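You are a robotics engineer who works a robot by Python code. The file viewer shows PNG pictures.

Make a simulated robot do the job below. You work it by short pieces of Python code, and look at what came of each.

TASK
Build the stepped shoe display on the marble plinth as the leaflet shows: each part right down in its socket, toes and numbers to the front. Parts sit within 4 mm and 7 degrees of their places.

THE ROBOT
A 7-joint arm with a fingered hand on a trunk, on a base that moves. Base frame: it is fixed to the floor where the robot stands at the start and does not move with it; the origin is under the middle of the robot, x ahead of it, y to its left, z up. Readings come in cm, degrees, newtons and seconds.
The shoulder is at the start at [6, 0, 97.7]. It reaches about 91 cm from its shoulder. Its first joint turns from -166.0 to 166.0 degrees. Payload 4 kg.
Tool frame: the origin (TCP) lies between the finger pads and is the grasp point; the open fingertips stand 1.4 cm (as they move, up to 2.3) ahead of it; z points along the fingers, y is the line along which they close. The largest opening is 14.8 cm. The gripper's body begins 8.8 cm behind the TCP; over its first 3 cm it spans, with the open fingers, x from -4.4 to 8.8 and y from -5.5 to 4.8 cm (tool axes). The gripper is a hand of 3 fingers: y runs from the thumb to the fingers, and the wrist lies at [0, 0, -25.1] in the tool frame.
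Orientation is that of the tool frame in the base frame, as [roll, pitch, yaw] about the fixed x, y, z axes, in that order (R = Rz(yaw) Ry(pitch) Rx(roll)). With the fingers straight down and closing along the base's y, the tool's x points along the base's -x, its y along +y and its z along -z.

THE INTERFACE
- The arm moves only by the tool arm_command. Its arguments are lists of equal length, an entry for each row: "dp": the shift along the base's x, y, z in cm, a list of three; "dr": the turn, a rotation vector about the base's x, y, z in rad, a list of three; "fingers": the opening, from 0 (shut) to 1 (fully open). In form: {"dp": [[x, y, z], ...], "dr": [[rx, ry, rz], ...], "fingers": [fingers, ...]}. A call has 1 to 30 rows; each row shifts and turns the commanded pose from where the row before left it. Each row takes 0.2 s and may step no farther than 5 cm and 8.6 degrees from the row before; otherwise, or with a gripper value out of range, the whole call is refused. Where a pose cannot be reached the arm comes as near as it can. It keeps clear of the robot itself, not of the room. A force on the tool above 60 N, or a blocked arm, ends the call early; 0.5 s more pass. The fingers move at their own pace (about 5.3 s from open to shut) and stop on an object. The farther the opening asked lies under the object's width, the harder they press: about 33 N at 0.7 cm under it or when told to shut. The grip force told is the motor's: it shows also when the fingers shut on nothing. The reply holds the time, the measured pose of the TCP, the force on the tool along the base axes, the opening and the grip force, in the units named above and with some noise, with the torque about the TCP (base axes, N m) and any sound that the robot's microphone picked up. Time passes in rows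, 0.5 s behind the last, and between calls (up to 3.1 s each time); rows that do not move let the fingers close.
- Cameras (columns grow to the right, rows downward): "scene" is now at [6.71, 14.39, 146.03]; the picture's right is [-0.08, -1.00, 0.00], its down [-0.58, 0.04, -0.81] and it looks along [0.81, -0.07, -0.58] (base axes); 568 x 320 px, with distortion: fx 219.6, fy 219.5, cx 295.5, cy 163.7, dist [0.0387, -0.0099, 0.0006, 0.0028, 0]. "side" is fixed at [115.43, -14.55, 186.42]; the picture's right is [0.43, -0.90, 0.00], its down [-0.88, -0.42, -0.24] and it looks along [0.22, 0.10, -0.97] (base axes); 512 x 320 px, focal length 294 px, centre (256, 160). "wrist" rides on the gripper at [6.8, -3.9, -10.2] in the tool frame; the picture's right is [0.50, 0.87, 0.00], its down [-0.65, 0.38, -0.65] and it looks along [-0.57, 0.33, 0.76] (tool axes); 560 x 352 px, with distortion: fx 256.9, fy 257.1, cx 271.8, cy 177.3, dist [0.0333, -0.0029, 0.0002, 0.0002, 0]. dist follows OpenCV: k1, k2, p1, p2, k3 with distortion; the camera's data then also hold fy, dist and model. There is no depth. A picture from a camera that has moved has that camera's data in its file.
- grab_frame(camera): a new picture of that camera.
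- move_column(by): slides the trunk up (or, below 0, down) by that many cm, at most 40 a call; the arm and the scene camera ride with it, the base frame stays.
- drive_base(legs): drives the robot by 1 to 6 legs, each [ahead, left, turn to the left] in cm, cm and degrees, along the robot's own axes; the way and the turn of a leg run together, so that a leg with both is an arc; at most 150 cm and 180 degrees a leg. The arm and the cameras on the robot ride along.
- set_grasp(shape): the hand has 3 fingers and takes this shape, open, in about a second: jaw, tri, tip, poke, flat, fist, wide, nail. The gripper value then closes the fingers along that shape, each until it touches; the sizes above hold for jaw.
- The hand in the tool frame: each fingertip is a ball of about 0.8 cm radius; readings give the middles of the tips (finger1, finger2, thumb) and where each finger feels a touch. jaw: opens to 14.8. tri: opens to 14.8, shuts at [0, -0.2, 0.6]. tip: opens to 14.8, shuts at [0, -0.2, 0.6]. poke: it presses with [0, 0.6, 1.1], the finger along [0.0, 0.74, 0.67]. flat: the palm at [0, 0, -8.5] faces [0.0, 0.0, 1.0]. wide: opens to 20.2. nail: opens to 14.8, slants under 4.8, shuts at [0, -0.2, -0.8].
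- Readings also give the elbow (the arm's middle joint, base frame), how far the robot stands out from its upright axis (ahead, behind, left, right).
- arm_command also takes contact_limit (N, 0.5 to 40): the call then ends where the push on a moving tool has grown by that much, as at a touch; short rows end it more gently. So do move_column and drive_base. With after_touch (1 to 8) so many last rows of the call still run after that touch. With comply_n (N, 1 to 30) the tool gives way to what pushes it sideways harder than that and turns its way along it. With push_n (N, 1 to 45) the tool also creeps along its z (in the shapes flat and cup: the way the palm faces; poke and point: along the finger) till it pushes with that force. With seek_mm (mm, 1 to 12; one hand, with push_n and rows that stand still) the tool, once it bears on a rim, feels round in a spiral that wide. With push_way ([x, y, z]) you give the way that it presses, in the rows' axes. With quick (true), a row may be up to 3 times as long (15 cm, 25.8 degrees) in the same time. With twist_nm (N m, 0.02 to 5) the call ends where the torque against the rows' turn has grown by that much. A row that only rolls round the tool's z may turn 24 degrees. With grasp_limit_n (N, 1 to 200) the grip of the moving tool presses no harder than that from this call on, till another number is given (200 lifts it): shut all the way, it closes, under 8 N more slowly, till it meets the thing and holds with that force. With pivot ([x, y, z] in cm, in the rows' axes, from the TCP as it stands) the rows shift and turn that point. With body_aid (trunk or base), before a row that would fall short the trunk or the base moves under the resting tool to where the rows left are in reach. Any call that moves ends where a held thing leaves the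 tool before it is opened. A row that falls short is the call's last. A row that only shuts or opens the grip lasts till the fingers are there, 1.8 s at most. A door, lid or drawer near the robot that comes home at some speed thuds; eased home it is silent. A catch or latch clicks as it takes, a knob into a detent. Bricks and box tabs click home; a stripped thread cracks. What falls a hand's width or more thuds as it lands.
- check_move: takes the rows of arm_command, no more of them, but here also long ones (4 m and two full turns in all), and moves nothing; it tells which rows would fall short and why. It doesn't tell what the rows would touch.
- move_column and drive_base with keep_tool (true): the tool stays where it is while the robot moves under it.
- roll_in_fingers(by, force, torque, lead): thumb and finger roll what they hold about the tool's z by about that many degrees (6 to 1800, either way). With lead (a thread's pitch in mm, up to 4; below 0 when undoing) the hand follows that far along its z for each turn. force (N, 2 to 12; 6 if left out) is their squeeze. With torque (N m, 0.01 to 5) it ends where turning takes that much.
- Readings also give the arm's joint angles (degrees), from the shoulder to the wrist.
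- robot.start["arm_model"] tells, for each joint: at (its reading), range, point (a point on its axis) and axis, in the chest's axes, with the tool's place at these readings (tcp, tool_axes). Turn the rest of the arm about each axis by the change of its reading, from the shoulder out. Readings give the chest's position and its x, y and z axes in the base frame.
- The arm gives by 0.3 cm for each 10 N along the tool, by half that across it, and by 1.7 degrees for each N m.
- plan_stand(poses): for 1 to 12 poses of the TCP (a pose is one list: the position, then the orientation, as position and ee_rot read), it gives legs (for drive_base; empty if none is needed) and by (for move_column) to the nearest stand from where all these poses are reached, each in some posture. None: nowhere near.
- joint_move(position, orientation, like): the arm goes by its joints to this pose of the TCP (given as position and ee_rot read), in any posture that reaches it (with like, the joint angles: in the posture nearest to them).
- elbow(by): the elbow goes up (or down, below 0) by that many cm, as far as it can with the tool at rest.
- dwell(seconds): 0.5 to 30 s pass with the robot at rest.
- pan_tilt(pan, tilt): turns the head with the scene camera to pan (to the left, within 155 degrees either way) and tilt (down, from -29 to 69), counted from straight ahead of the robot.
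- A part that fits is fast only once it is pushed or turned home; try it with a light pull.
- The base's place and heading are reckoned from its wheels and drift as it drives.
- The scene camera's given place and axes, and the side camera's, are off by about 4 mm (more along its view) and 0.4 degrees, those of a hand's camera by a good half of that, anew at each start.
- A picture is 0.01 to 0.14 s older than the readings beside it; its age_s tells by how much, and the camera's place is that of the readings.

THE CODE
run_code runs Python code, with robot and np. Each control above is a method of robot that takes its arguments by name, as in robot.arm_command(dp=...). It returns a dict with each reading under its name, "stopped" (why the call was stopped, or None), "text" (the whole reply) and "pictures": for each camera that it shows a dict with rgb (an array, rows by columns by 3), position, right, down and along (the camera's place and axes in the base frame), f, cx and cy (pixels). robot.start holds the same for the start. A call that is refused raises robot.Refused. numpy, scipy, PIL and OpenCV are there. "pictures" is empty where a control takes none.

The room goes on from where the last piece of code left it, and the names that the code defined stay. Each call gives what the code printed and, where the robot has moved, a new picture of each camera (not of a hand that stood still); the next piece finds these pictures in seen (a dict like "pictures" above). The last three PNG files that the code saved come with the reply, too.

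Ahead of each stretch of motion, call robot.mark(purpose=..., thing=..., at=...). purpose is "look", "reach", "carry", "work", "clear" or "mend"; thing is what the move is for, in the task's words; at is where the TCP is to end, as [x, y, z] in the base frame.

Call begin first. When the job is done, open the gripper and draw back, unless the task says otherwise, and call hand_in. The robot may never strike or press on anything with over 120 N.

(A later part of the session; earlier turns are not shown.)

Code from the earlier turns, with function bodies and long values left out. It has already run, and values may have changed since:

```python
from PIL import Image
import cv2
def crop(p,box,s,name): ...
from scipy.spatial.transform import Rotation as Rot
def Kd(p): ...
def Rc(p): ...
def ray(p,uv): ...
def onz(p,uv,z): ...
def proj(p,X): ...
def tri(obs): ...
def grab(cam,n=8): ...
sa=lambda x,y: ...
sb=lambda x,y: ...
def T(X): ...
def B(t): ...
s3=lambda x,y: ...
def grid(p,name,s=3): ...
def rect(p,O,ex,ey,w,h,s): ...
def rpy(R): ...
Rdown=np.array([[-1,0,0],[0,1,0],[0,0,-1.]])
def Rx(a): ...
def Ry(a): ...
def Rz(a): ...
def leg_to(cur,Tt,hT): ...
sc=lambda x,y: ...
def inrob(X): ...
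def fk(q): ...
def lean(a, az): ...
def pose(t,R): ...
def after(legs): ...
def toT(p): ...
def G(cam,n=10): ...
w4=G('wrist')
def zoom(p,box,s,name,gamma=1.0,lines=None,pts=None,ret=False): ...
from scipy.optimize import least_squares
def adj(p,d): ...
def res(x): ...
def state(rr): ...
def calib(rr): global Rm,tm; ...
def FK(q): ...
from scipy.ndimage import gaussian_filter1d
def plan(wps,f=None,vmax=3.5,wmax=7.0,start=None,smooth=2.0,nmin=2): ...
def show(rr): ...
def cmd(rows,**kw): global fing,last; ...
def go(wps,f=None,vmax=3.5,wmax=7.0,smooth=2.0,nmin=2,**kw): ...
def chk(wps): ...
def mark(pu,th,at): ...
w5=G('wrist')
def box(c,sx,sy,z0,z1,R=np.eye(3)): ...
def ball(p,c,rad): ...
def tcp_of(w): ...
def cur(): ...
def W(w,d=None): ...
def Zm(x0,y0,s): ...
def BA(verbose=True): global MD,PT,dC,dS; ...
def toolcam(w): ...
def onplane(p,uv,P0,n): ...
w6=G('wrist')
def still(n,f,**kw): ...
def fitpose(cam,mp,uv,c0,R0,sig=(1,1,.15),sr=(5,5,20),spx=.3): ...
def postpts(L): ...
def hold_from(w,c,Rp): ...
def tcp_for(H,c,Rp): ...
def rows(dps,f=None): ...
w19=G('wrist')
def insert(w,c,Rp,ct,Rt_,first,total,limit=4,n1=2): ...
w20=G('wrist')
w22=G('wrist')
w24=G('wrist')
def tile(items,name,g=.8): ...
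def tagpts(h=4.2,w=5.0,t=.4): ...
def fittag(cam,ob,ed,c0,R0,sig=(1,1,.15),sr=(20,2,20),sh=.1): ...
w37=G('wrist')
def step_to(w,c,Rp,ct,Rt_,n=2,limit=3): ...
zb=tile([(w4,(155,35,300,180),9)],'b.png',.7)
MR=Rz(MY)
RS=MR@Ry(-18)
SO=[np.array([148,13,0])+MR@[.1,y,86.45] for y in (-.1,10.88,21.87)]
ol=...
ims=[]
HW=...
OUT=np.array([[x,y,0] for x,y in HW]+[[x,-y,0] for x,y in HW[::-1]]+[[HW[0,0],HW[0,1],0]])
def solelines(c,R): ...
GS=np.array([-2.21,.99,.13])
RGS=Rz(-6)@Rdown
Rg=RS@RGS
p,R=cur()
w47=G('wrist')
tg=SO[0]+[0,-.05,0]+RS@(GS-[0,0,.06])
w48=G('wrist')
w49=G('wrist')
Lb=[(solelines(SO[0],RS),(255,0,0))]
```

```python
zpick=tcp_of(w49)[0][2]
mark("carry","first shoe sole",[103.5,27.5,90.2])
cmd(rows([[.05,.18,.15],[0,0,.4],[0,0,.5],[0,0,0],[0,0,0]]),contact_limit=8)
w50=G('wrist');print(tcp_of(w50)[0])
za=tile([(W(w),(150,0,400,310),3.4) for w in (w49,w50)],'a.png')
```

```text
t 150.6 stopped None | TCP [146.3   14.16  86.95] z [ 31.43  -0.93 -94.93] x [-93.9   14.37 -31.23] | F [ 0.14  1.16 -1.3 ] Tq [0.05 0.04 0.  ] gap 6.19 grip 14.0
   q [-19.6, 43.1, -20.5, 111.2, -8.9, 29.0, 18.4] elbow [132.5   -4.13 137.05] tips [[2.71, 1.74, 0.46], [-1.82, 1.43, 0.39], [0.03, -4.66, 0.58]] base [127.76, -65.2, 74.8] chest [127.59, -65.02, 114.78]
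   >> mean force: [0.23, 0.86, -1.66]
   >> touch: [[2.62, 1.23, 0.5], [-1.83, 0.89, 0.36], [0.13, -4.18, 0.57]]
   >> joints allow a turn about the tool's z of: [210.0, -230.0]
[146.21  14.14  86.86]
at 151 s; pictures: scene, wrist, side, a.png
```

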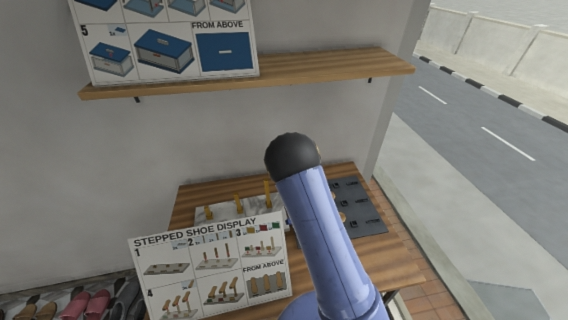

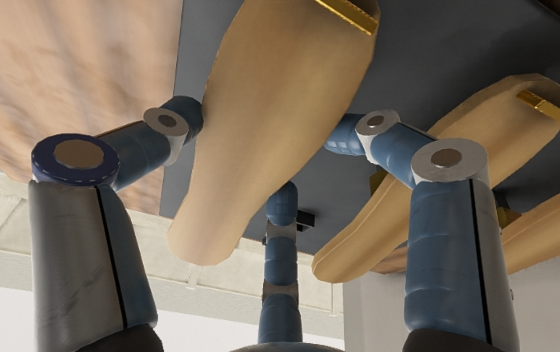

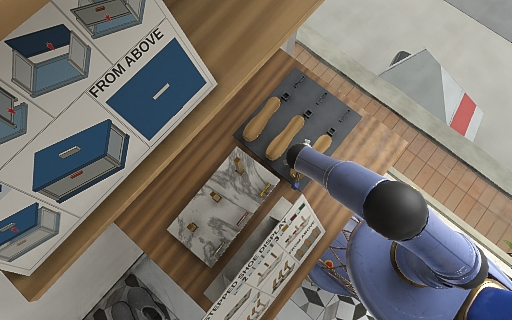

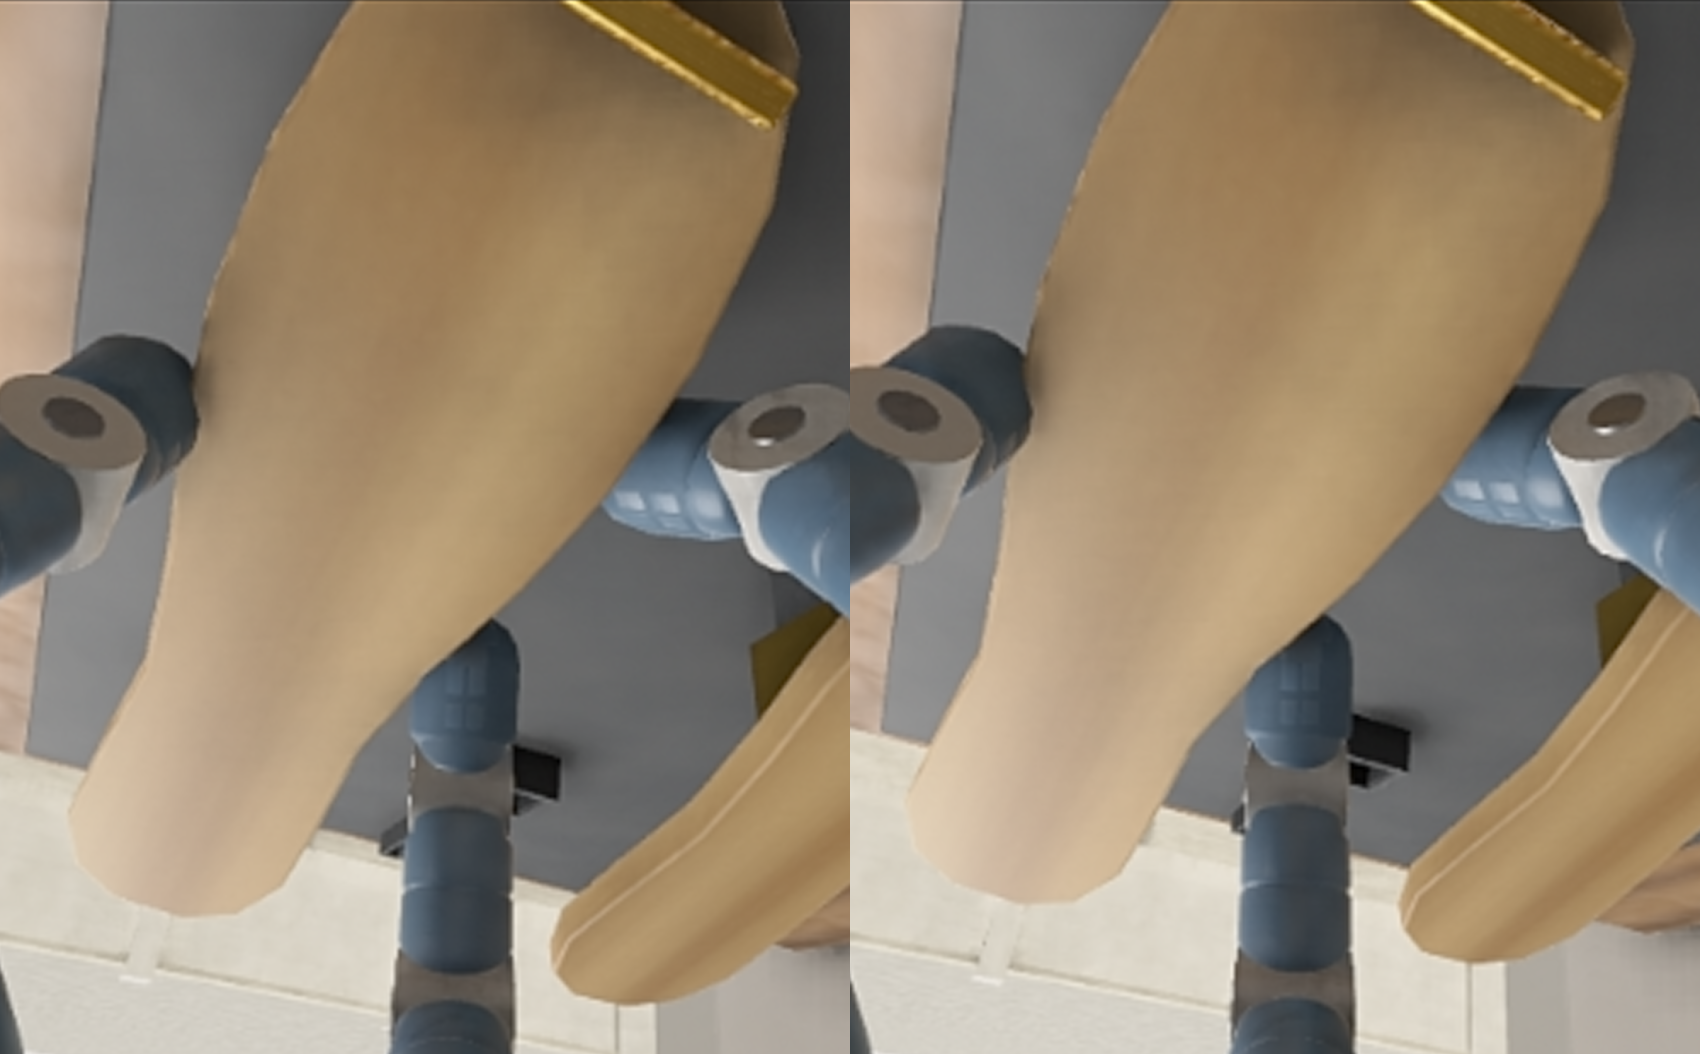

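```python
cmd(rows([[.02,.1,.4],[0,0,.6],[0,0,.8],[0,0,1.2],[0,0.3,1.6],[0,.6,1.6],[0,.4,.8]]))
w51=G('wrist');print(tcp_of(w51)[0])
za=tile([(W(w),(150,0,400,310),3.4) for w in (w50,w51)],'a.png')
```

```text
t 153.1 stopped None | TCP [146.16  15.45  94.01] z [ 31.27  -0.96 -94.98] x [-93.93  14.54 -31.07] | F [-0.63  0.06 -1.7 ] Tq [0.02 0.04 0.  ] gap 6.25 grip 13.9
   q [-20.0, 35.0, -21.3, 108.4, -9.7, 39.5, 16.2] elbow [133.59  -7.52 140.62] tips [[2.71, 1.55, 0.4], [-1.82, 1.43, 0.39], [0.03, -4.66, 0.58]] base [127.76, -65.2, 74.8] chest [127.59, -65.03, 114.78]
   >> touch: [[2.66, 1.14, 0.57], [-1.89, 0.91, 0.42], [0.17, -4.39, 0.58]]
   >> joints allow a turn about the tool's z of: [210.0, -220.0]
[146.21  15.46  94.01]
at 153 s; pictures: scene, wrist, side, a.png
```

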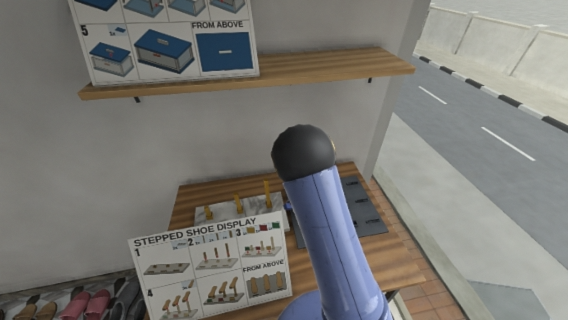

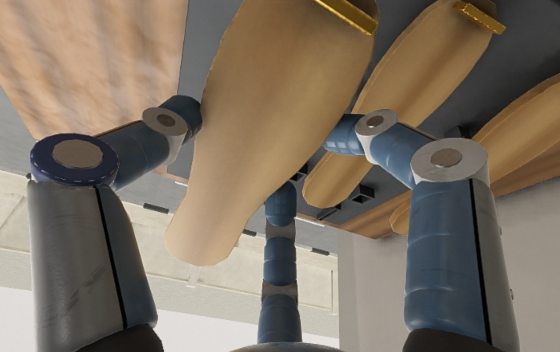

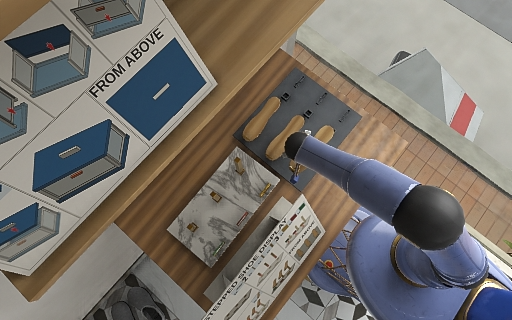

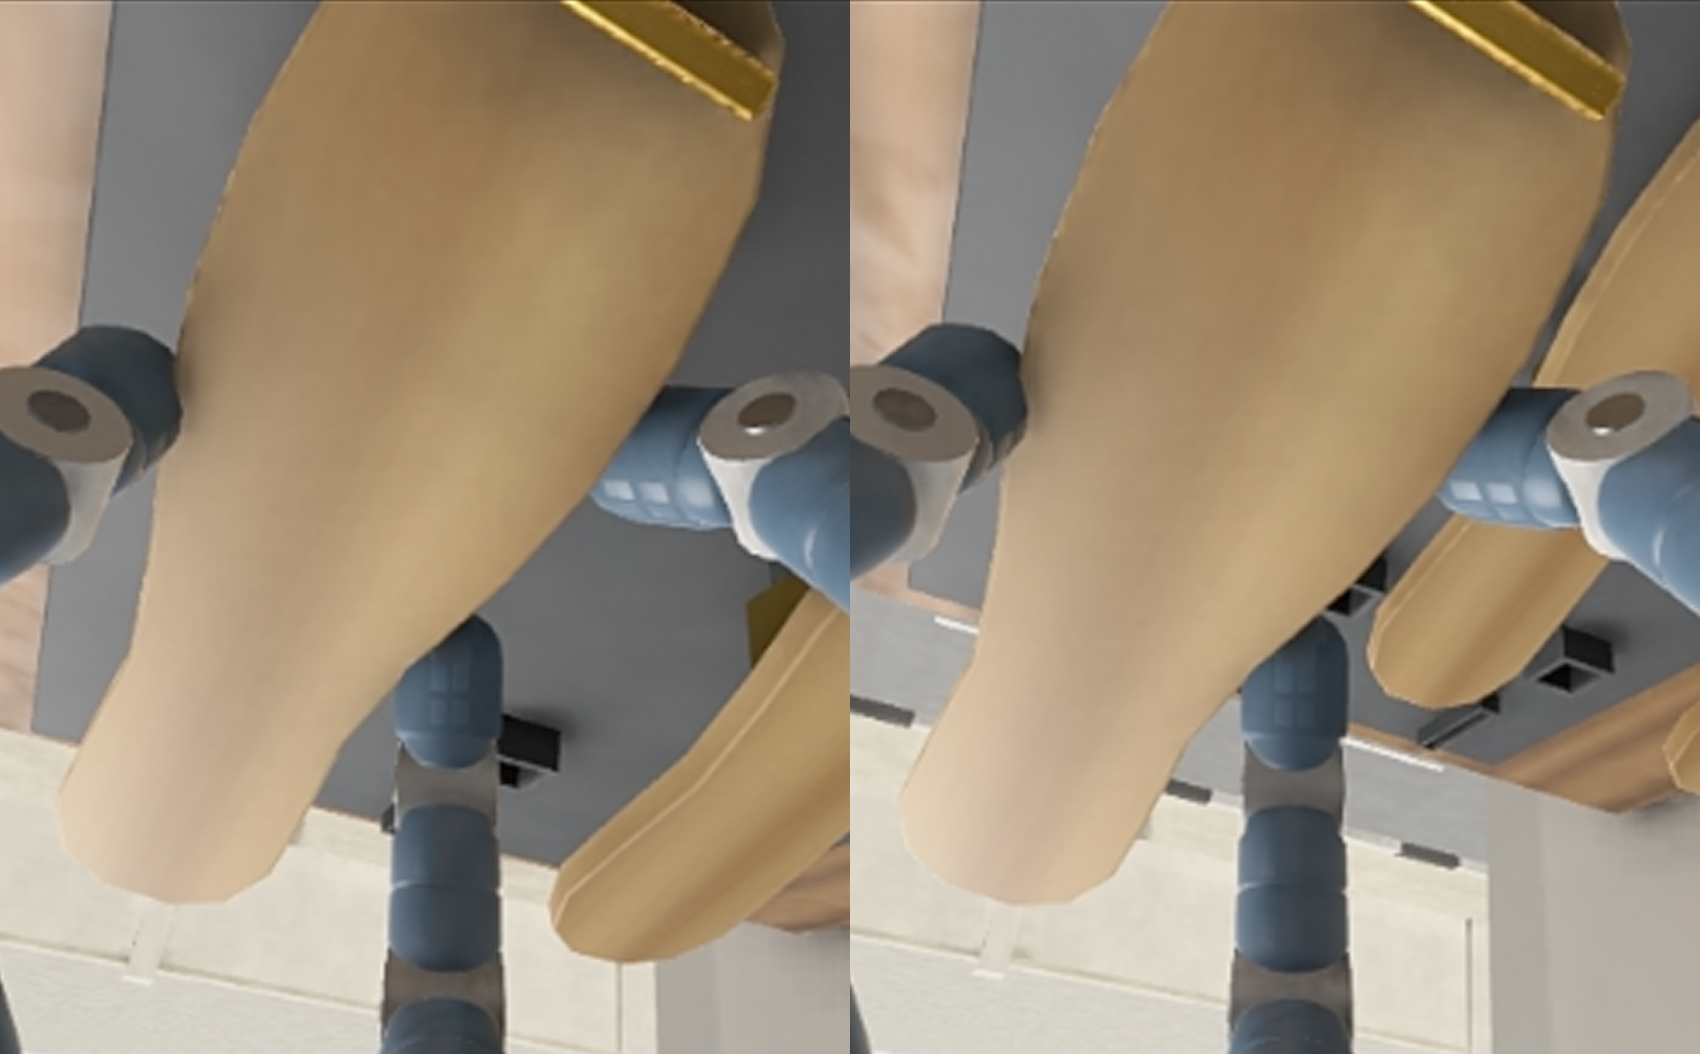

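```python
ims=[]
for w,k in ((w48,0),(w47,0),(w51,1)):
    im=rect(W(w),SO[k]+RS@[-11,3.6,0],RS[:,0],-RS[:,1],21.5,7.2,70).copy()
    for x in range(0,1505,70): cv2.line(im,(x,0),(x,25),(255,0,0),1);cv2.putText(im,str(x//70-11),(x+2,38),0,.45,(255,255,255),1)
    cv2.line(im,(0,252),(1505,252),(255,0,0),1)
    ims.append(im)
Image.fromarray(np.vstack(ims)).save('a.png')
zb=tile([(w48,(355,140,425,230),9),(w47,(345,110,395,175),10),(w49,(485,195,535,255),9)],'b.png',.55)
zc=tile([(w5,(490,0,560,55),14)],'c.png',.55)
```

```text
at 153 s; pictures: a.png, b.png, c.png
```

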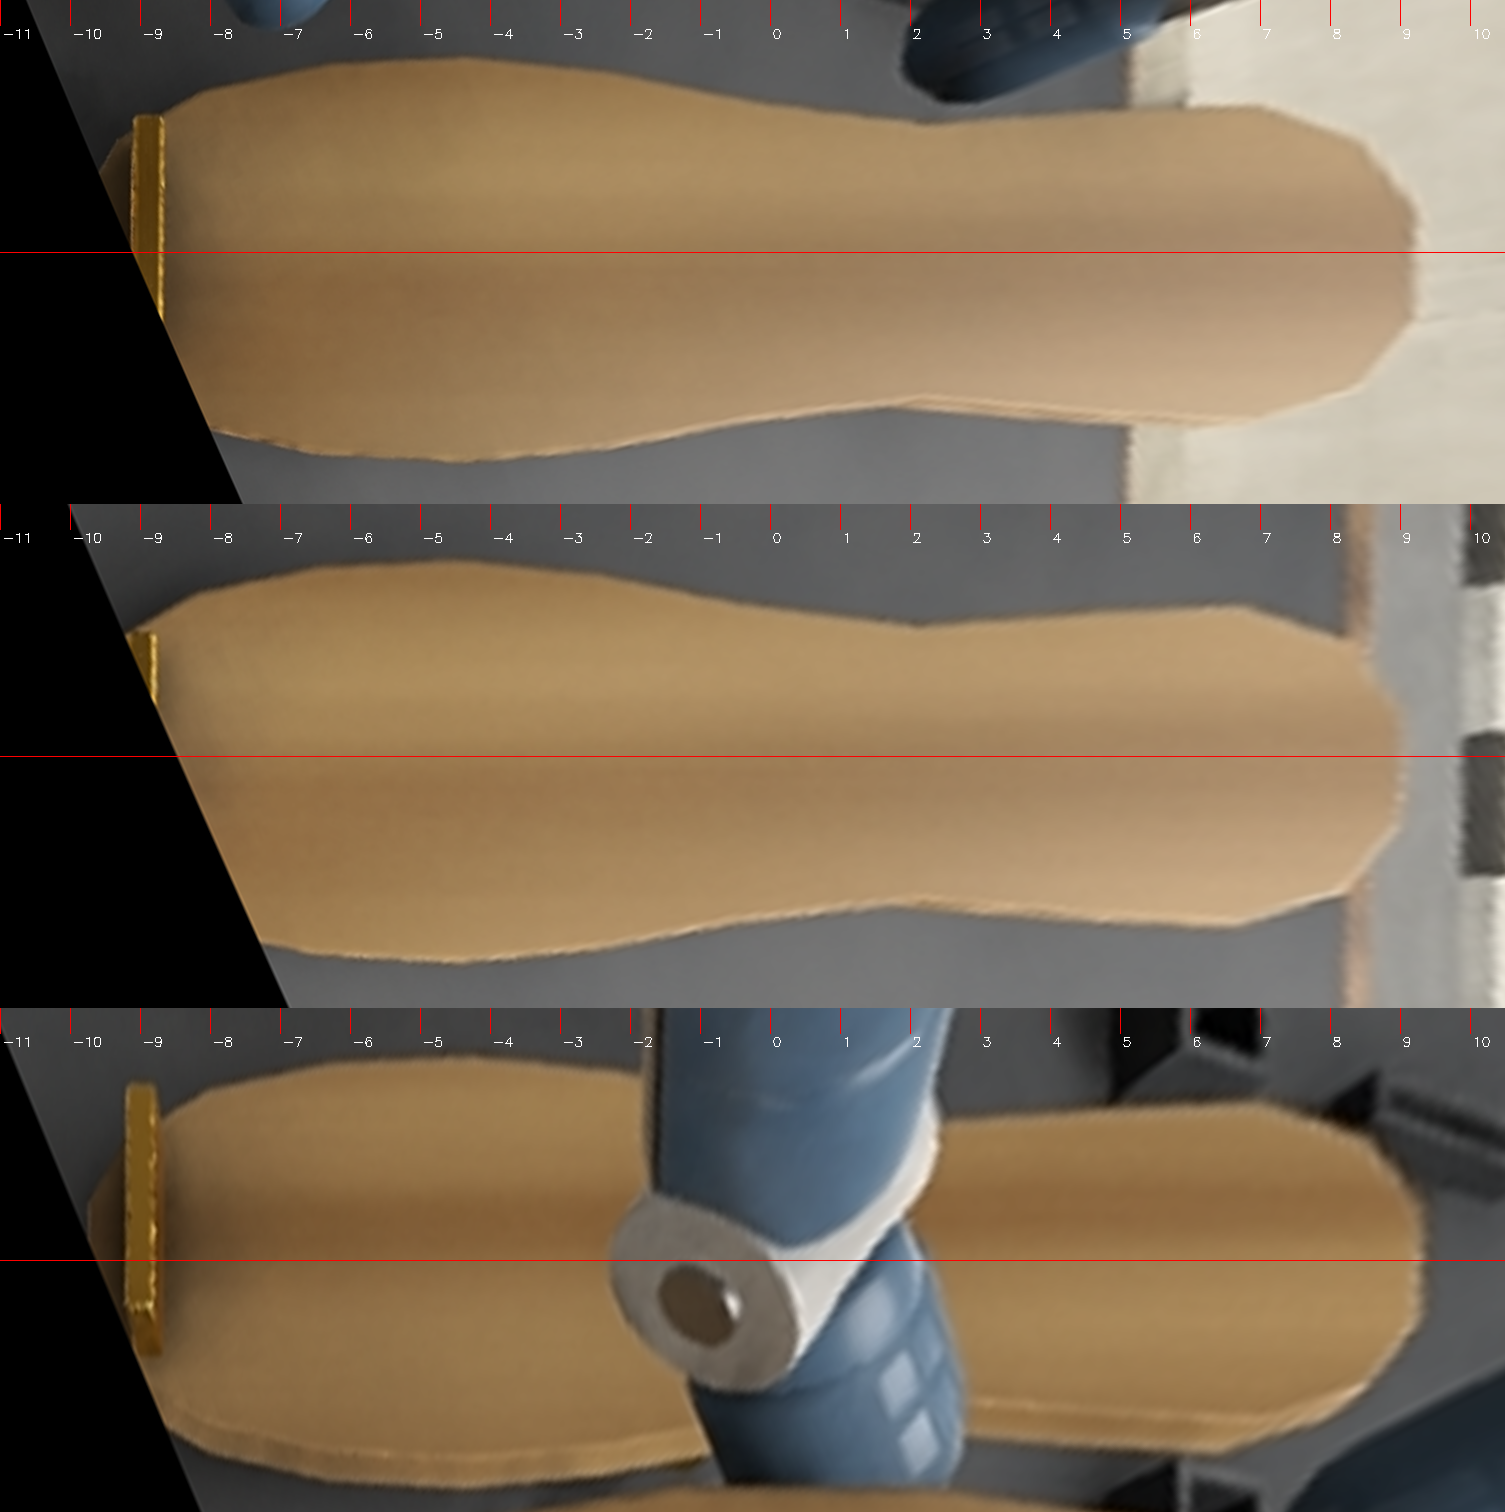

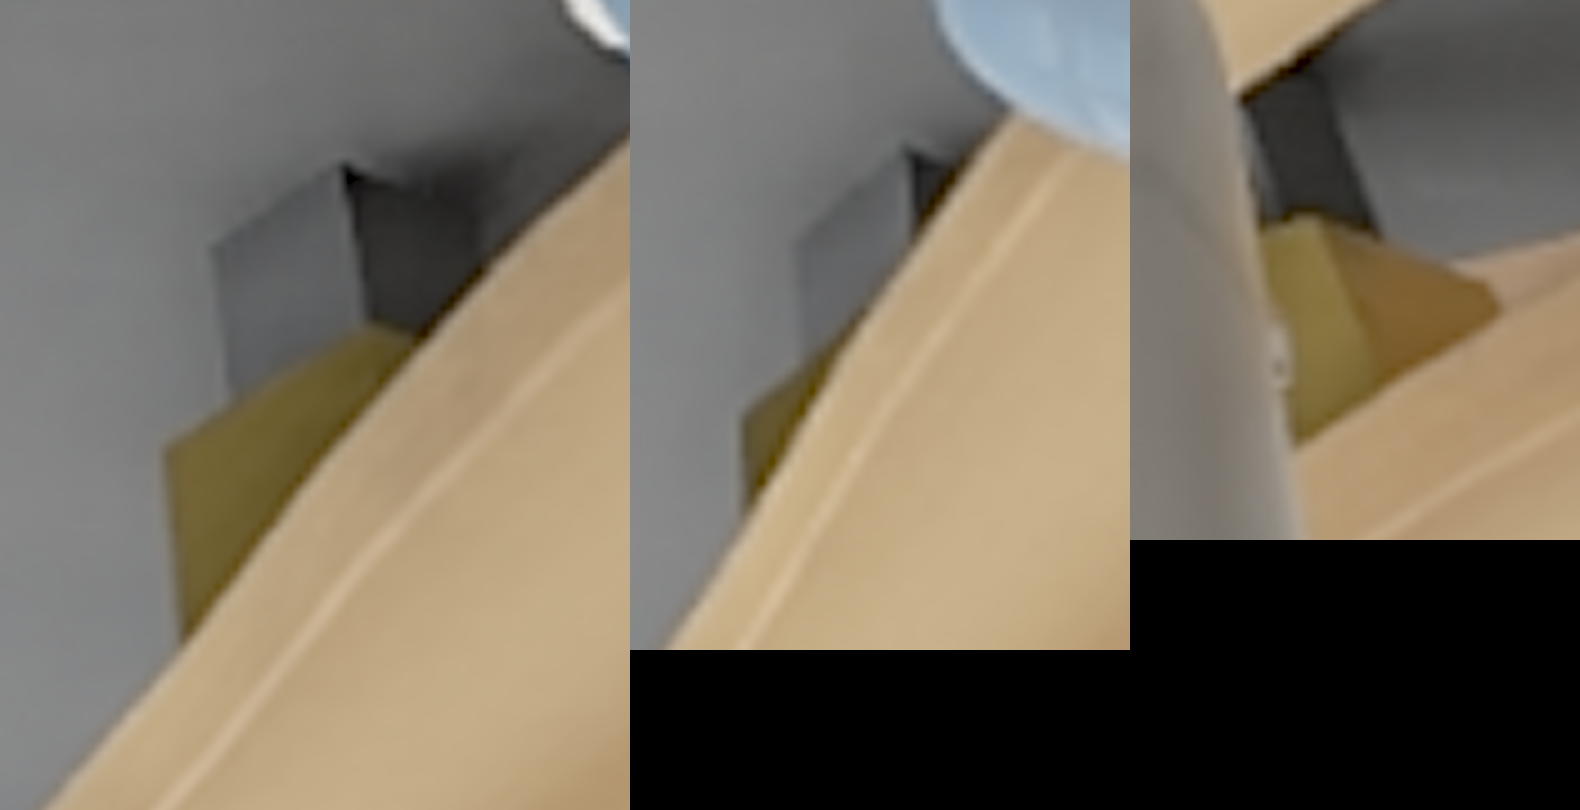

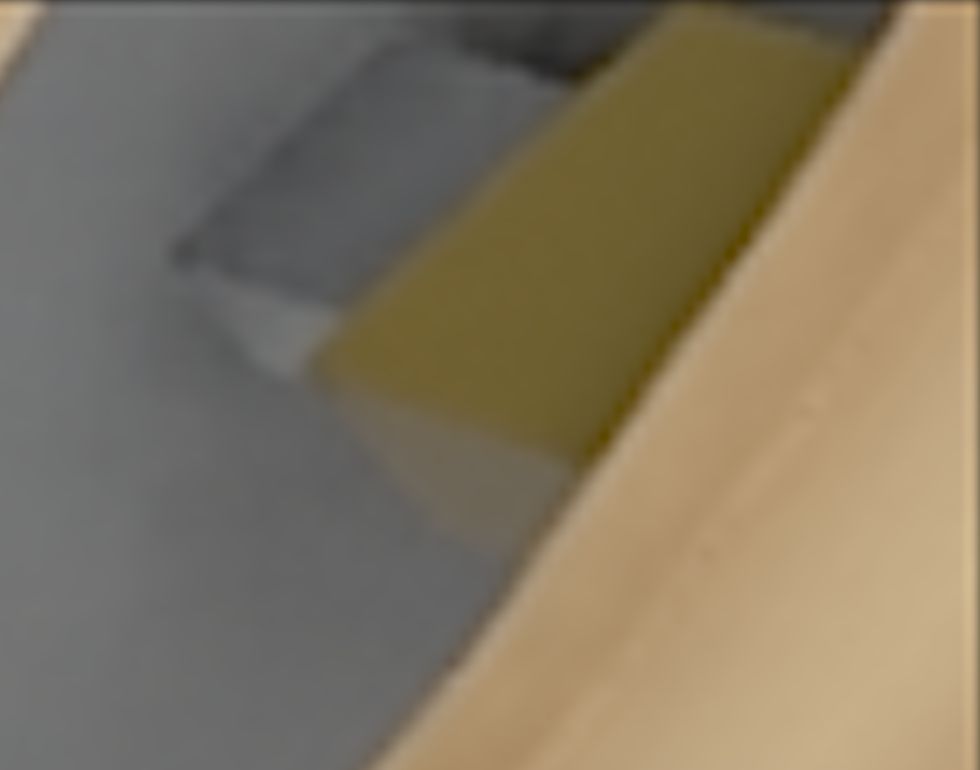

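```python
from scipy.ndimage import map_coordinates
HW=np.array([[-9.75,.7],[-9.3,1.68],[-8.1,2.4],[-6.5,2.78],[-4.4,2.88],[-2.2,2.68],[-.3,2.27],[2.2,1.95],[5,2.15],[7,2.2],[8.45,1.72],[9.25,.72]]);TH=.75
def poly(hw): return np.r_[hw,hw[::-1]*[1,-1]]
def samples(hw,th,sel):
    Pg=poly(hw);i=sel[:,0].astype(int);t=sel[:,1:2]
    return np.c_[Pg[i]*(1-t)+Pg[(i+1)%len(Pg)]*t,-th*sel[:,2]]
def solelines(c,R):
    Pg=poly(HW);O=np.c_[np.r_[Pg,Pg[:1]],np.zeros(len(Pg)+1)];return [c+O@R.T,c+(O-[0,0,TH])@R.T]
def find_edges(cam,c,R,rng=4,greyonly=True):
    Pg=poly(HW);o=R.T@(cam['position']-c);out=[];img=cam['rgbf'];Hh,Ww=img.shape[:2]
    for i in range(len(Pg)):
        a,b=Pg[i],Pg[(i+1)%len(Pg)];d=b-a;L=np.linalg.norm(d);nrm=np.array([-d[1],d[0]])/L
        bot=float((o[:2]-a)@nrm>0);n=max(2,int(L/.35))
        for t in (np.arange(n)+1)/(n+1):
            X=c+R@np.r_[a+t*d,-TH*bot];dd=X-cam['position']
            if dd@cam['along']<.55*np.linalg.norm(dd): continue
            if a[0]<-8.5 and b[0]<-8.5: continue
            q=proj(cam,[X,X+R@np.r_[d/L*.1,0],X+R@np.r_[nrm*.1,0]]);tn=q[1]-q[0];tn/=np.linalg.norm(tn);nn=np.array([-tn[1],tn[0]])
            if nn@(q[2]-q[0])<0: nn=-nn
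            m=rng+4
            if not(m<q[0,0]<Ww-m and m<q[0,1]<Hh-m): continue
            ss=np.arange(-m,m+.01,.25);pts=q[0]+ss[:,None]*nn
            pr=np.mean([np.array([map_coordinates(img[...,k],(pts+e*tn).T[::-1],order=1) for k in range(3)]).T for e in (-1,0,1)],0)
            g=gaussian_filter1d(pr,2,axis=0,order=1);gm=np.sqrt((g**2).sum(1)+2*(g[:,0]-g[:,2])**2);gm[:14]=0;gm[-14:]=0
            j=gm.argmax()
            if j<16 or j>len(ss)-17 or gm[j]<3: continue
            ins,ou=pr[j-11],pr[j+11];sat=lambda z:(z[0]-z[2])/(z.max()+1)
            if not(.2<sat(ins)<.65 and ins[0]>ins[1]>ins[2]): continue
            if greyonly and not(-.17<sat(ou)<min(.22,sat(ins)-.08)): continue
            s_=ss[j]+.25*.5*(gm[j-1]-gm[j+1])/(gm[j-1]-2*gm[j]+gm[j+1])
            out.append([i,t,bot,*(q[0]+s_*nn),*nn])
    return np.array(out).reshape(-1,7)
VW=dict(w48=w48,w47=w47,w51=w51,w49=w49,w5=w5,w19=w19,w24=w24,w4=w4,w6=w6,w22=w22,w37=w37,w20=w20)
PAIRS=[('w48',0),('w47',0),('w47',1),('w48',1),('w49',1),('w49',2),('w51',1),('w51',2),('w5',1),('w5',2),('w19',0),('w19',2),('w20',0),('w20',2),('w24',2),('w4',0),('w4',1),('w4',2),('w6',0),('w22',0),('w37',1)]
vk=list(VW);nh=HW.size;HW0=HW.copy()
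SLV=[('w48',1,(-1,-1),zb(372,320)),('w48',1,(1,-1),zb(162,449)),('w47',1,(1,-1),zb(741,417)),('w49',2,(-1,-1),zb(1312,211)),('w49',2,(-1,1),zb(1487,281)),('w5',2,(1,-1),zc(302,370)),('w5',2,(-1,-1),zc(683,-5))]
PEG=[('w48',1,(-1,-1),zb(341,158)),('w48',1,(1,-1),zb(209,246)),('w48',1,(-1,1),zb(468,207)),('w47',1,(-1,-1),zb(906,145)),('w47',1,(1,-1),zb(791,248)),('w5',2,(1,-1),zc(166,260)),('w5',2,(-1,-1),zc(392,37))]
def unpack(x):
    hw=x[:nh].reshape(-1,2);th,sx,sw,sz,gz,tl=x[nh:nh+6];so_=x[nh+6:nh+24].reshape(3,6);cv=x[nh+24:].reshape(-1,6)
    Ru=[Rot.from_rotvec(np.radians(s_[3:])).as_matrix()@MR for s_ in so_]
    return hw,th,sx,sw,sz,gz,tl,so_,cv,Ru
x=np.r_[HW.ravel(),TH,0,1.25,-3.55,-5.7,18,np.zeros(18),np.zeros(6*len(vk))]
for it,rng in enumerate((5,3,2)):
    hw,th,sx,sw,sz,gz,tl,so_,cv,Ru=unpack(x);HW=hw.copy();TH=th
    cs={k:adj(W(VW[k]),cv[i]) for i,k in enumerate(vk)}
    E={pr:find_edges(cs[pr[0]],SO[pr[1]]+so_[pr[1],:3],Ru[pr[1]]@Ry(-tl),rng) for pr in PAIRS}
    def res(x):
        hw,th,sx,sw,sz,gz,tl,so_,cv,Ru=unpack(x);cs={k:adj(W(VW[k]),cv[i]) for i,k in enumerate(vk)};e=[];Rt_=Ry(-tl)
        for (k,j),ed in E.items():
            if len(ed): e.append((((proj(cs[k],SO[j]+so_[j,:3]+samples(hw,th,ed)@(Ru[j]@Rt_).T)-ed[:,3:5])*ed[:,5:7]).sum(1))/.5)
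        e+=[(hw-HW0).ravel()/.15,so_[:,:3].ravel()/.4,so_[:,3:].ravel()/.7,cv[:,:3].ravel()/.08,cv[:,3:].ravel()/.08,[(tl-18)/1]]
        for k,j,(a,b),uv in SLV: e.append((proj(cs[k],SO[j]+so_[j,:3]+Ru[j]@[sx+a*sw,b*sw,sz])[0]-uv)/.3)
        for k,j,(a,b),uv in PEG: e.append((proj(cs[k],SO[j]+so_[j,:3]+Ru[j]@[sx+a*.8,b*.8,gz])[0]-uv)/.6)
        return np.concatenate(e)
    so=least_squares(res,x,loss='cauchy',f_scale=2,max_nfev=15);x=so.x;print(so.cost,len(so.fun),np.median(np.abs(so.fun)))
hw,th,sx,sw,sz,gz,tl,so_,cv,Ru=unpack(x);HW=hw.copy();TH=th
print({k:len(v) for k,v in E.items()});print(hw.T,np.array([th,sx,sw,sz,gz,tl]));print(so_);print(cv);print(so.fun[-28:])
```

```text
354.3331550473206 1374 0.21284925120236936
252.8829571857541 1359 0.22036013485286188
227.70516876892447 1371 0.21920697739120934
{('w48', 0): 99, ('w47', 0): 96, ('w47', 1): 79, ('w48', 1): 53, ('w49', 1): 61, ('w49', 2): 11, ('w51', 1): 79, ('w51', 2): 20, ('w5', 1): 35, ('w5', 2): 9, ('w19', 0): 47, ('w19', 2): 90, ('w20', 0): 22, ('w20', 2): 80, ('w24', 2): 69, ('w4', 0): 104, ('w4', 1): 104, ('w4', 2): 46, ('w6', 0): 19, ('w22', 0): 9, ('w37', 1): 96}
[[-9.75 -9.32 -8.16 -6.41 -4.34 -2.26 -0.3   2.19  4.99  6.96  8.46  9.27]
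 [ 0.7   1.71  2.39  2.77  2.88  2.67  2.29  1.99  2.21  2.29  1.79  0.78]] [ 0.75 -0.03  1.14 -3.65 -5.66 17.56]
[[-0.11 -0.13 -0.02  1.38 -0.33  0.2 ]
 [ 0.    0.01 -0.05  1.45 -0.68  0.02]
 [ 0.07  0.1  -0.01  1.57 -0.19  0.38]]
[[-0.13  0.04  0.01 -0.14 -0.   -0.01]
 [-0.06 -0.05  0.11  0.05  0.02  0.05]
 [-0.09 -0.01  0.    0.02  0.06  0.01]
 [-0.07  0.03  0.08 -0.    0.    0.02]
 [-0.02 -0.04 -0.08 -0.05 -0.05 -0.01]
 [ 0.24  0.05 -0.08 -0.01 -0.01  0.37]
 [ 0.02  0.16 -0.06  0.02  0.02  0.1 ]
 [ 0.02 -0.33  0.47  0.02 -0.01 -0.02]
 [ 0.1  -0.08  0.02 -0.   -0.   -0.01]
 [ 0.   -0.19  0.05 -0.04  0.    0.  ]
 [ 0.02  0.09 -0.    0.01  0.34  0.09]
 [ 0.09  0.04 -0.13  0.05 -0.01 -0.01]]
[-0.4  -0.04  0.28 -1.22 -0.06  0.25  0.07  0.37  2.44  1.26 -0.62 -1.23 -0.67  1.13  0.24 -0.74 -0.95  0.59  4.82  2.14  0.11 -0.93 -0.71 -0.15 -1.29  0.45
  0.72 -1.87]
at 153 s; pictures: none, as the robot has not moved
```

```python
TL=tl+.4
SOf=[SO[j]+so_[j,:3] for j in range(3)]
def fitsole(cam,c0,Ru0,rngs=(12,6,3,2),quiet=False):
    x=np.zeros(6);Rt_=Ry(-TL)
    f=lambda x:(c0+x[:3],Rot.from_rotvec(np.radians(x[3:])).as_matrix()@Ru0)
    for rng in rngs:
        c,Ru_=f(x);ed=find_edges(cam,c,Ru_@Rt_,rng);Sm=samples(HW,TH,ed)
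        def res(x):
            c,Ru_=f(x);return np.r_[((proj(cam,c+Sm@(Ru_@Rt_).T)-ed[:,3:5])*ed[:,5:7]).sum(1)/.5,x[:3]/.7,x[3:]/4]
        so=least_squares(res,x,loss='cauchy',f_scale=max(1.5,rng/2));x=so.x
    c,Ru_=f(x)
    if not quiet: print('sole',c,'rpy',np.array(rpy(Ru_)),'sleeve',c+Ru_@SLB,'n',len(ed),'med',round(np.median(np.abs(so.fun))*.5,2),'sd',np.sqrt(np.diag(np.linalg.inv(so.jac.T@so.jac))))
    return c,Ru_
SLB=np.array([0,0,-3.65])
for w in (w47,w48,w49): cs_,Rs_=fitsole(W(w),SOf[0],MR)
print([SOf[j]+Ru[j]@[sx,0,sz] for j in range(3)])
Hs=hold_from(w49,cs_,Rs_);p,R=tcp_of(w51)
c,Rp=fitsole(W(w51),p+R@Hs[0],R@Hs[1])
za=zoom(W(w51),(150,0,400,310),4,'a.png',.8,lines=[(solelines(c,Rp@Ry(-TL))[:1],(255,0,0))])
```

```text
sole [148.07  12.8   86.33] rpy [ 0.91  0.15 -2.41] sleeve [148.06  12.86  82.68] n 96 med 0.08 sd [0.03 0.01 0.03 1.1  0.3  0.32]
sole [148.12  12.75  86.42] rpy [ 1.27  0.14 -2.26] sleeve [148.11  12.83  82.77] n 99 med 0.09 sd [0.02 0.01 0.02 0.6  0.16 0.18]
sole [148.    12.48  86.34] rpy [ 6.89 -0.5  -2.26] sleeve [148.05  12.91  82.72] n 85 med 0.13 sd [0.02 0.01 0.01 0.57 0.14 0.17]
[array([147.98,  12.86,  82.78]), array([148.57,  23.97,  82.75]), array([149.07,  35.05,  82.8 ])]
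sole [148.08  13.63  94.48] rpy [ 6.71  0.48 -3.12] sleeve [148.07  14.06  90.85] n 88 med 0.15 sd [0.02 0.01 0.01 0.65 0.15 0.19]
at 153 s; pictures: a.png
```

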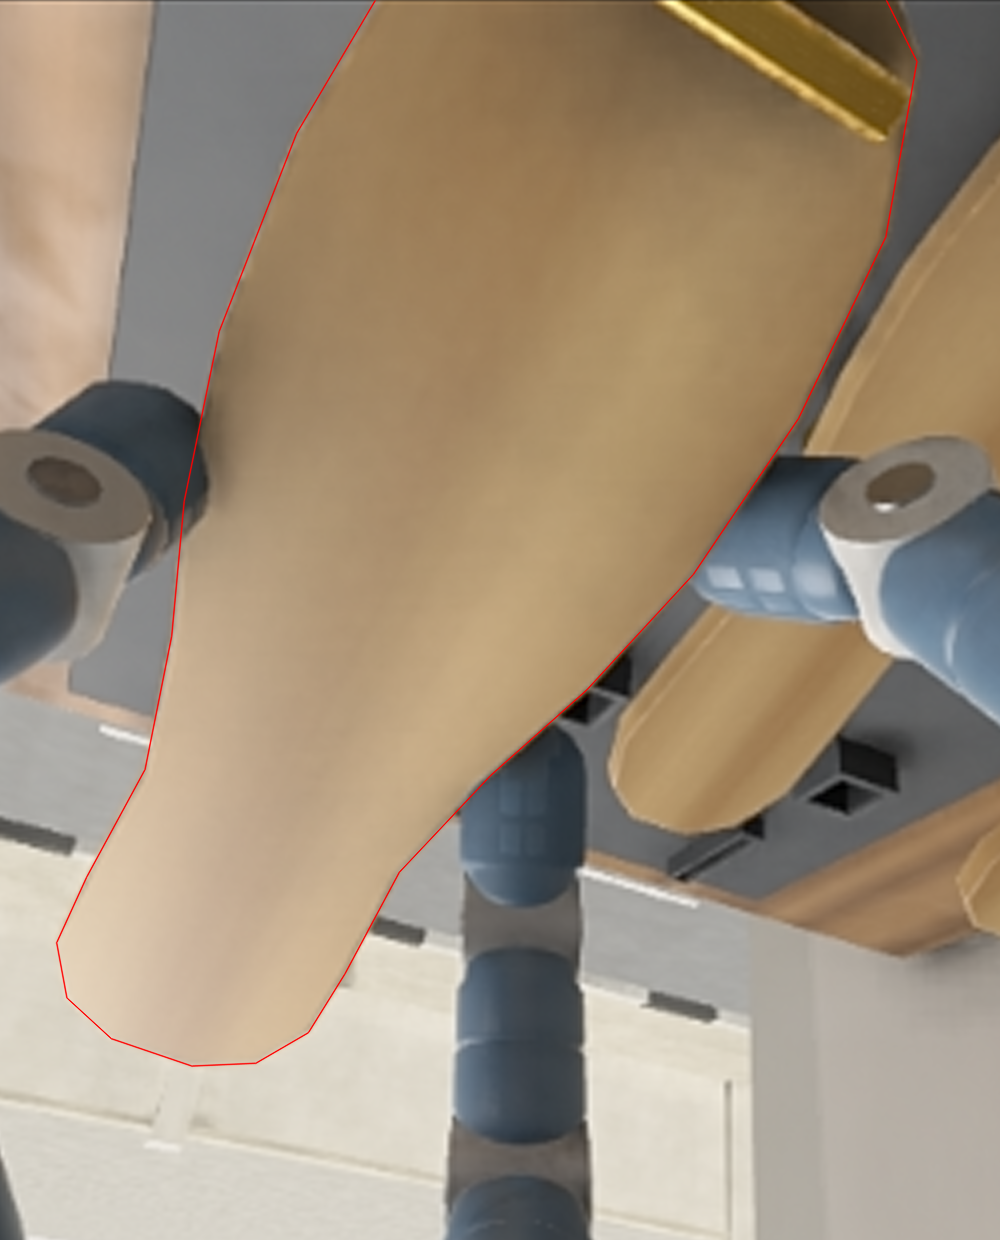

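```python
BIAS=Rx(-1.0);SLB=np.array([-.03,0,-3.65])
def sleevehold(w,c,Rp):
    Rr=Rp@BIAS;return hold_from(w,c+Rr@SLB,Rr)
Hs=hold_from(w51,c,Rp);H=sleevehold(w51,c,Rp)
RF=Rz(90-.6)
POST=[np.array([104.65,29.6,89.25]),np.array([117.1,29.47,94.25]),np.array([129.62,29.36,99.25])]
tg,Rt=tcp_for(H,POST[0],RF);print(tg,Rt[:,2])
p,R=cur()
wps=[([147,19.5,99],Rz(15)@R),([145,24.5,105],Rt),([127,25.5,105],Rt),(tg+[9,-.5,8],Rt),(tg+[6,0,6],Rt)]
chk(wps+[(tg+[0,0,1],Rt),(tg-[0,0,3],Rt)])
go(wps,vmax=2.5,wmax=6,smooth=1.5)
w52=G('wrist');p,R=tcp_of(w52);print(p)
c,Rp=fitsole(W(w52),p+R@Hs[0],R@Hs[1],rngs=(6,3,2));print(p+R@Hs[0],np.array(rpy(R@Hs[1])))
def plinthlines():
    L=[]
    for Pp in POST:
        b=np.array([Pp[0],Pp[1],82.22]);Rr=Rz(-.6)
        L+=box(b,1.6,1.6,2.25,Pp[2]-82.22,Rr)+box(b,2.5,2.5,0,2.25,Rr)
        s=b+Rr@[0,-11.15,0];L+=box(s,5.66,1.03,0,1.15,Rr)+box(s,5,.4,1.15,4.2,Rr)
    return L+box([117.17,26.5,82.22],38,20,0,0,Rz(-.6))[:1]
za=zoom(W(w52),(0,0,560,352),3,'a.png',.8,lines=[(solelines(c,Rp@Ry(-TL))[:1],(255,0,0)),(plinthlines(),(0,255,255))])
```

```text
[102.96  27.69  92.25] [ 0.09  0.32 -0.94]
every row is in reach
fingertips at the last pose, as now bent (base frame): [[104.3, 2.0, 87.9], [105.8, 6.0, 89.3], [111.1, 2.5, 89.0]]
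Traceback (most recent call last):
  File "code74", line 12, in <module>
    go(wps,vmax=2.5,wmax=6,smooth=1.5)
    ~~^^^^^^^^^^^^^^^^^^^^^^^^^^^^^^^^
  File "code14", line 35, in go
    def go(wps,f=None,vmax=3.5,wmax=7.0,smooth=2.0,nmin=2,**kw): return cmd(plan(wps,f,vmax,wmax,None,smooth,nmin),**kw)
                                                                        ~~~^^^^^^^^^^^^^^^^^^^^^^^^^^^^^^^^^^^^^^^^^^^^^
  File "code14", line 34, in cmd
    last=robot.arm_command(**rows,**kw);fing=rows['fingers'][-1];show(last);return last
Refused: dp must be a list of 1 to 30 entries
at 153 s; pictures: scene, wrist, side
```

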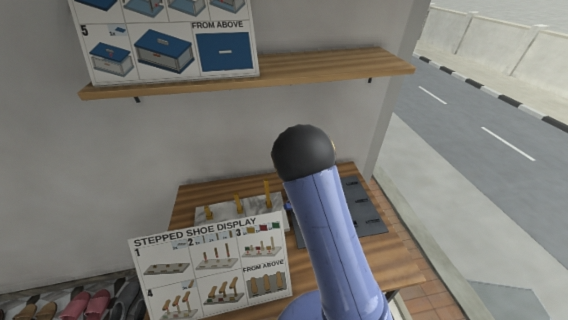

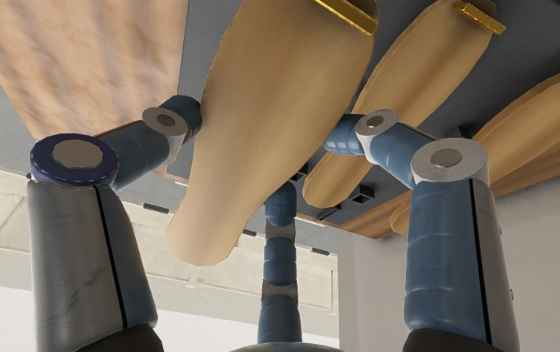

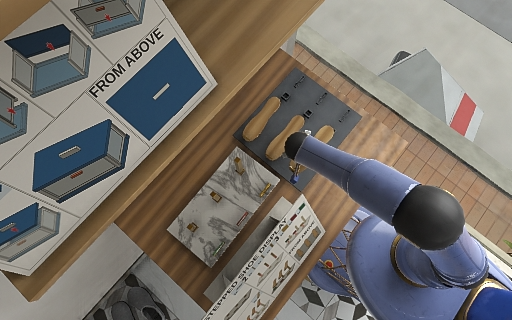

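```python
print(len(plan(wps,None,3.0,7.2,None,1.5)['dp']))
go(wps,vmax=3.0,wmax=7.2,smooth=1.5)
w52=G('wrist');p,R=tcp_of(w52);print(p)
c,Rp=fitsole(W(w52),p+R@Hs[0],R@Hs[1],rngs=(6,3,2));print(p+R@Hs[0],np.array(rpy(R@Hs[1])))
def plinthlines():
    L=[]
    for Pp in POST:
        b=np.array([Pp[0],Pp[1],82.22]);Rr=Rz(-.6)
        L+=box(b,1.6,1.6,2.25,Pp[2]-82.22,Rr)+box(b,2.5,2.5,0,2.25,Rr)
        s=b+Rr@[0,-11.15,0];L+=box(s,5.66,1.03,0,1.15,Rr)+box(s,5,.4,1.15,4.2,Rr)
    return L+box([117.17,26.5,82.22],38,20,0,0,Rz(-.6))[:1]
za=zoom(W(w52),(0,0,560,352),3,'a.png',.8,lines=[(solelines(c,Rp@Ry(-TL))[:1],(255,0,0)),(plinthlines(),(0,255,255))])
```

```text
28
t 159.1 stopped None | TCP [109.17  27.55  98.39] z [  9.17  32.03 -94.29] x [ -7.41 -94.2  -32.72] | F [-0.3  -0.48 -0.7 ] Tq [0.01 0.02 0.02] gap 6.25 grip 13.7
   q [-32.3, 49.5, 6.6, 68.7, -25.5, 51.8, -36.7] elbow [124.76  -4.68 133.9 ] tips [[2.71, 1.55, 0.4], [-1.82, 1.43, 0.39], [0.03, -4.66, 0.58]] base [127.76, -65.2, 74.8] chest [127.57, -65.03, 114.78]
   >> touch: [[2.61, 1.24, 0.38], [-1.87, 0.83, 0.42], [0.14, -4.3, 0.6]]
   >> joints allow a turn about the tool's z of: [250.0, -150.0]
[109.09  27.66  98.13]
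sole [110.8   29.5   98.74] rpy [ 0.78 -0.53 88.97] sleeve [110.75  29.51  95.1 ] n 71 med 0.21 sd [0.01 0.04 0.02 0.21 0.61 0.19]
[110.78  29.59  98.78] [ 0.99 -0.08 89.12]
at 159 s; pictures: scene, wrist, side, a.png
```

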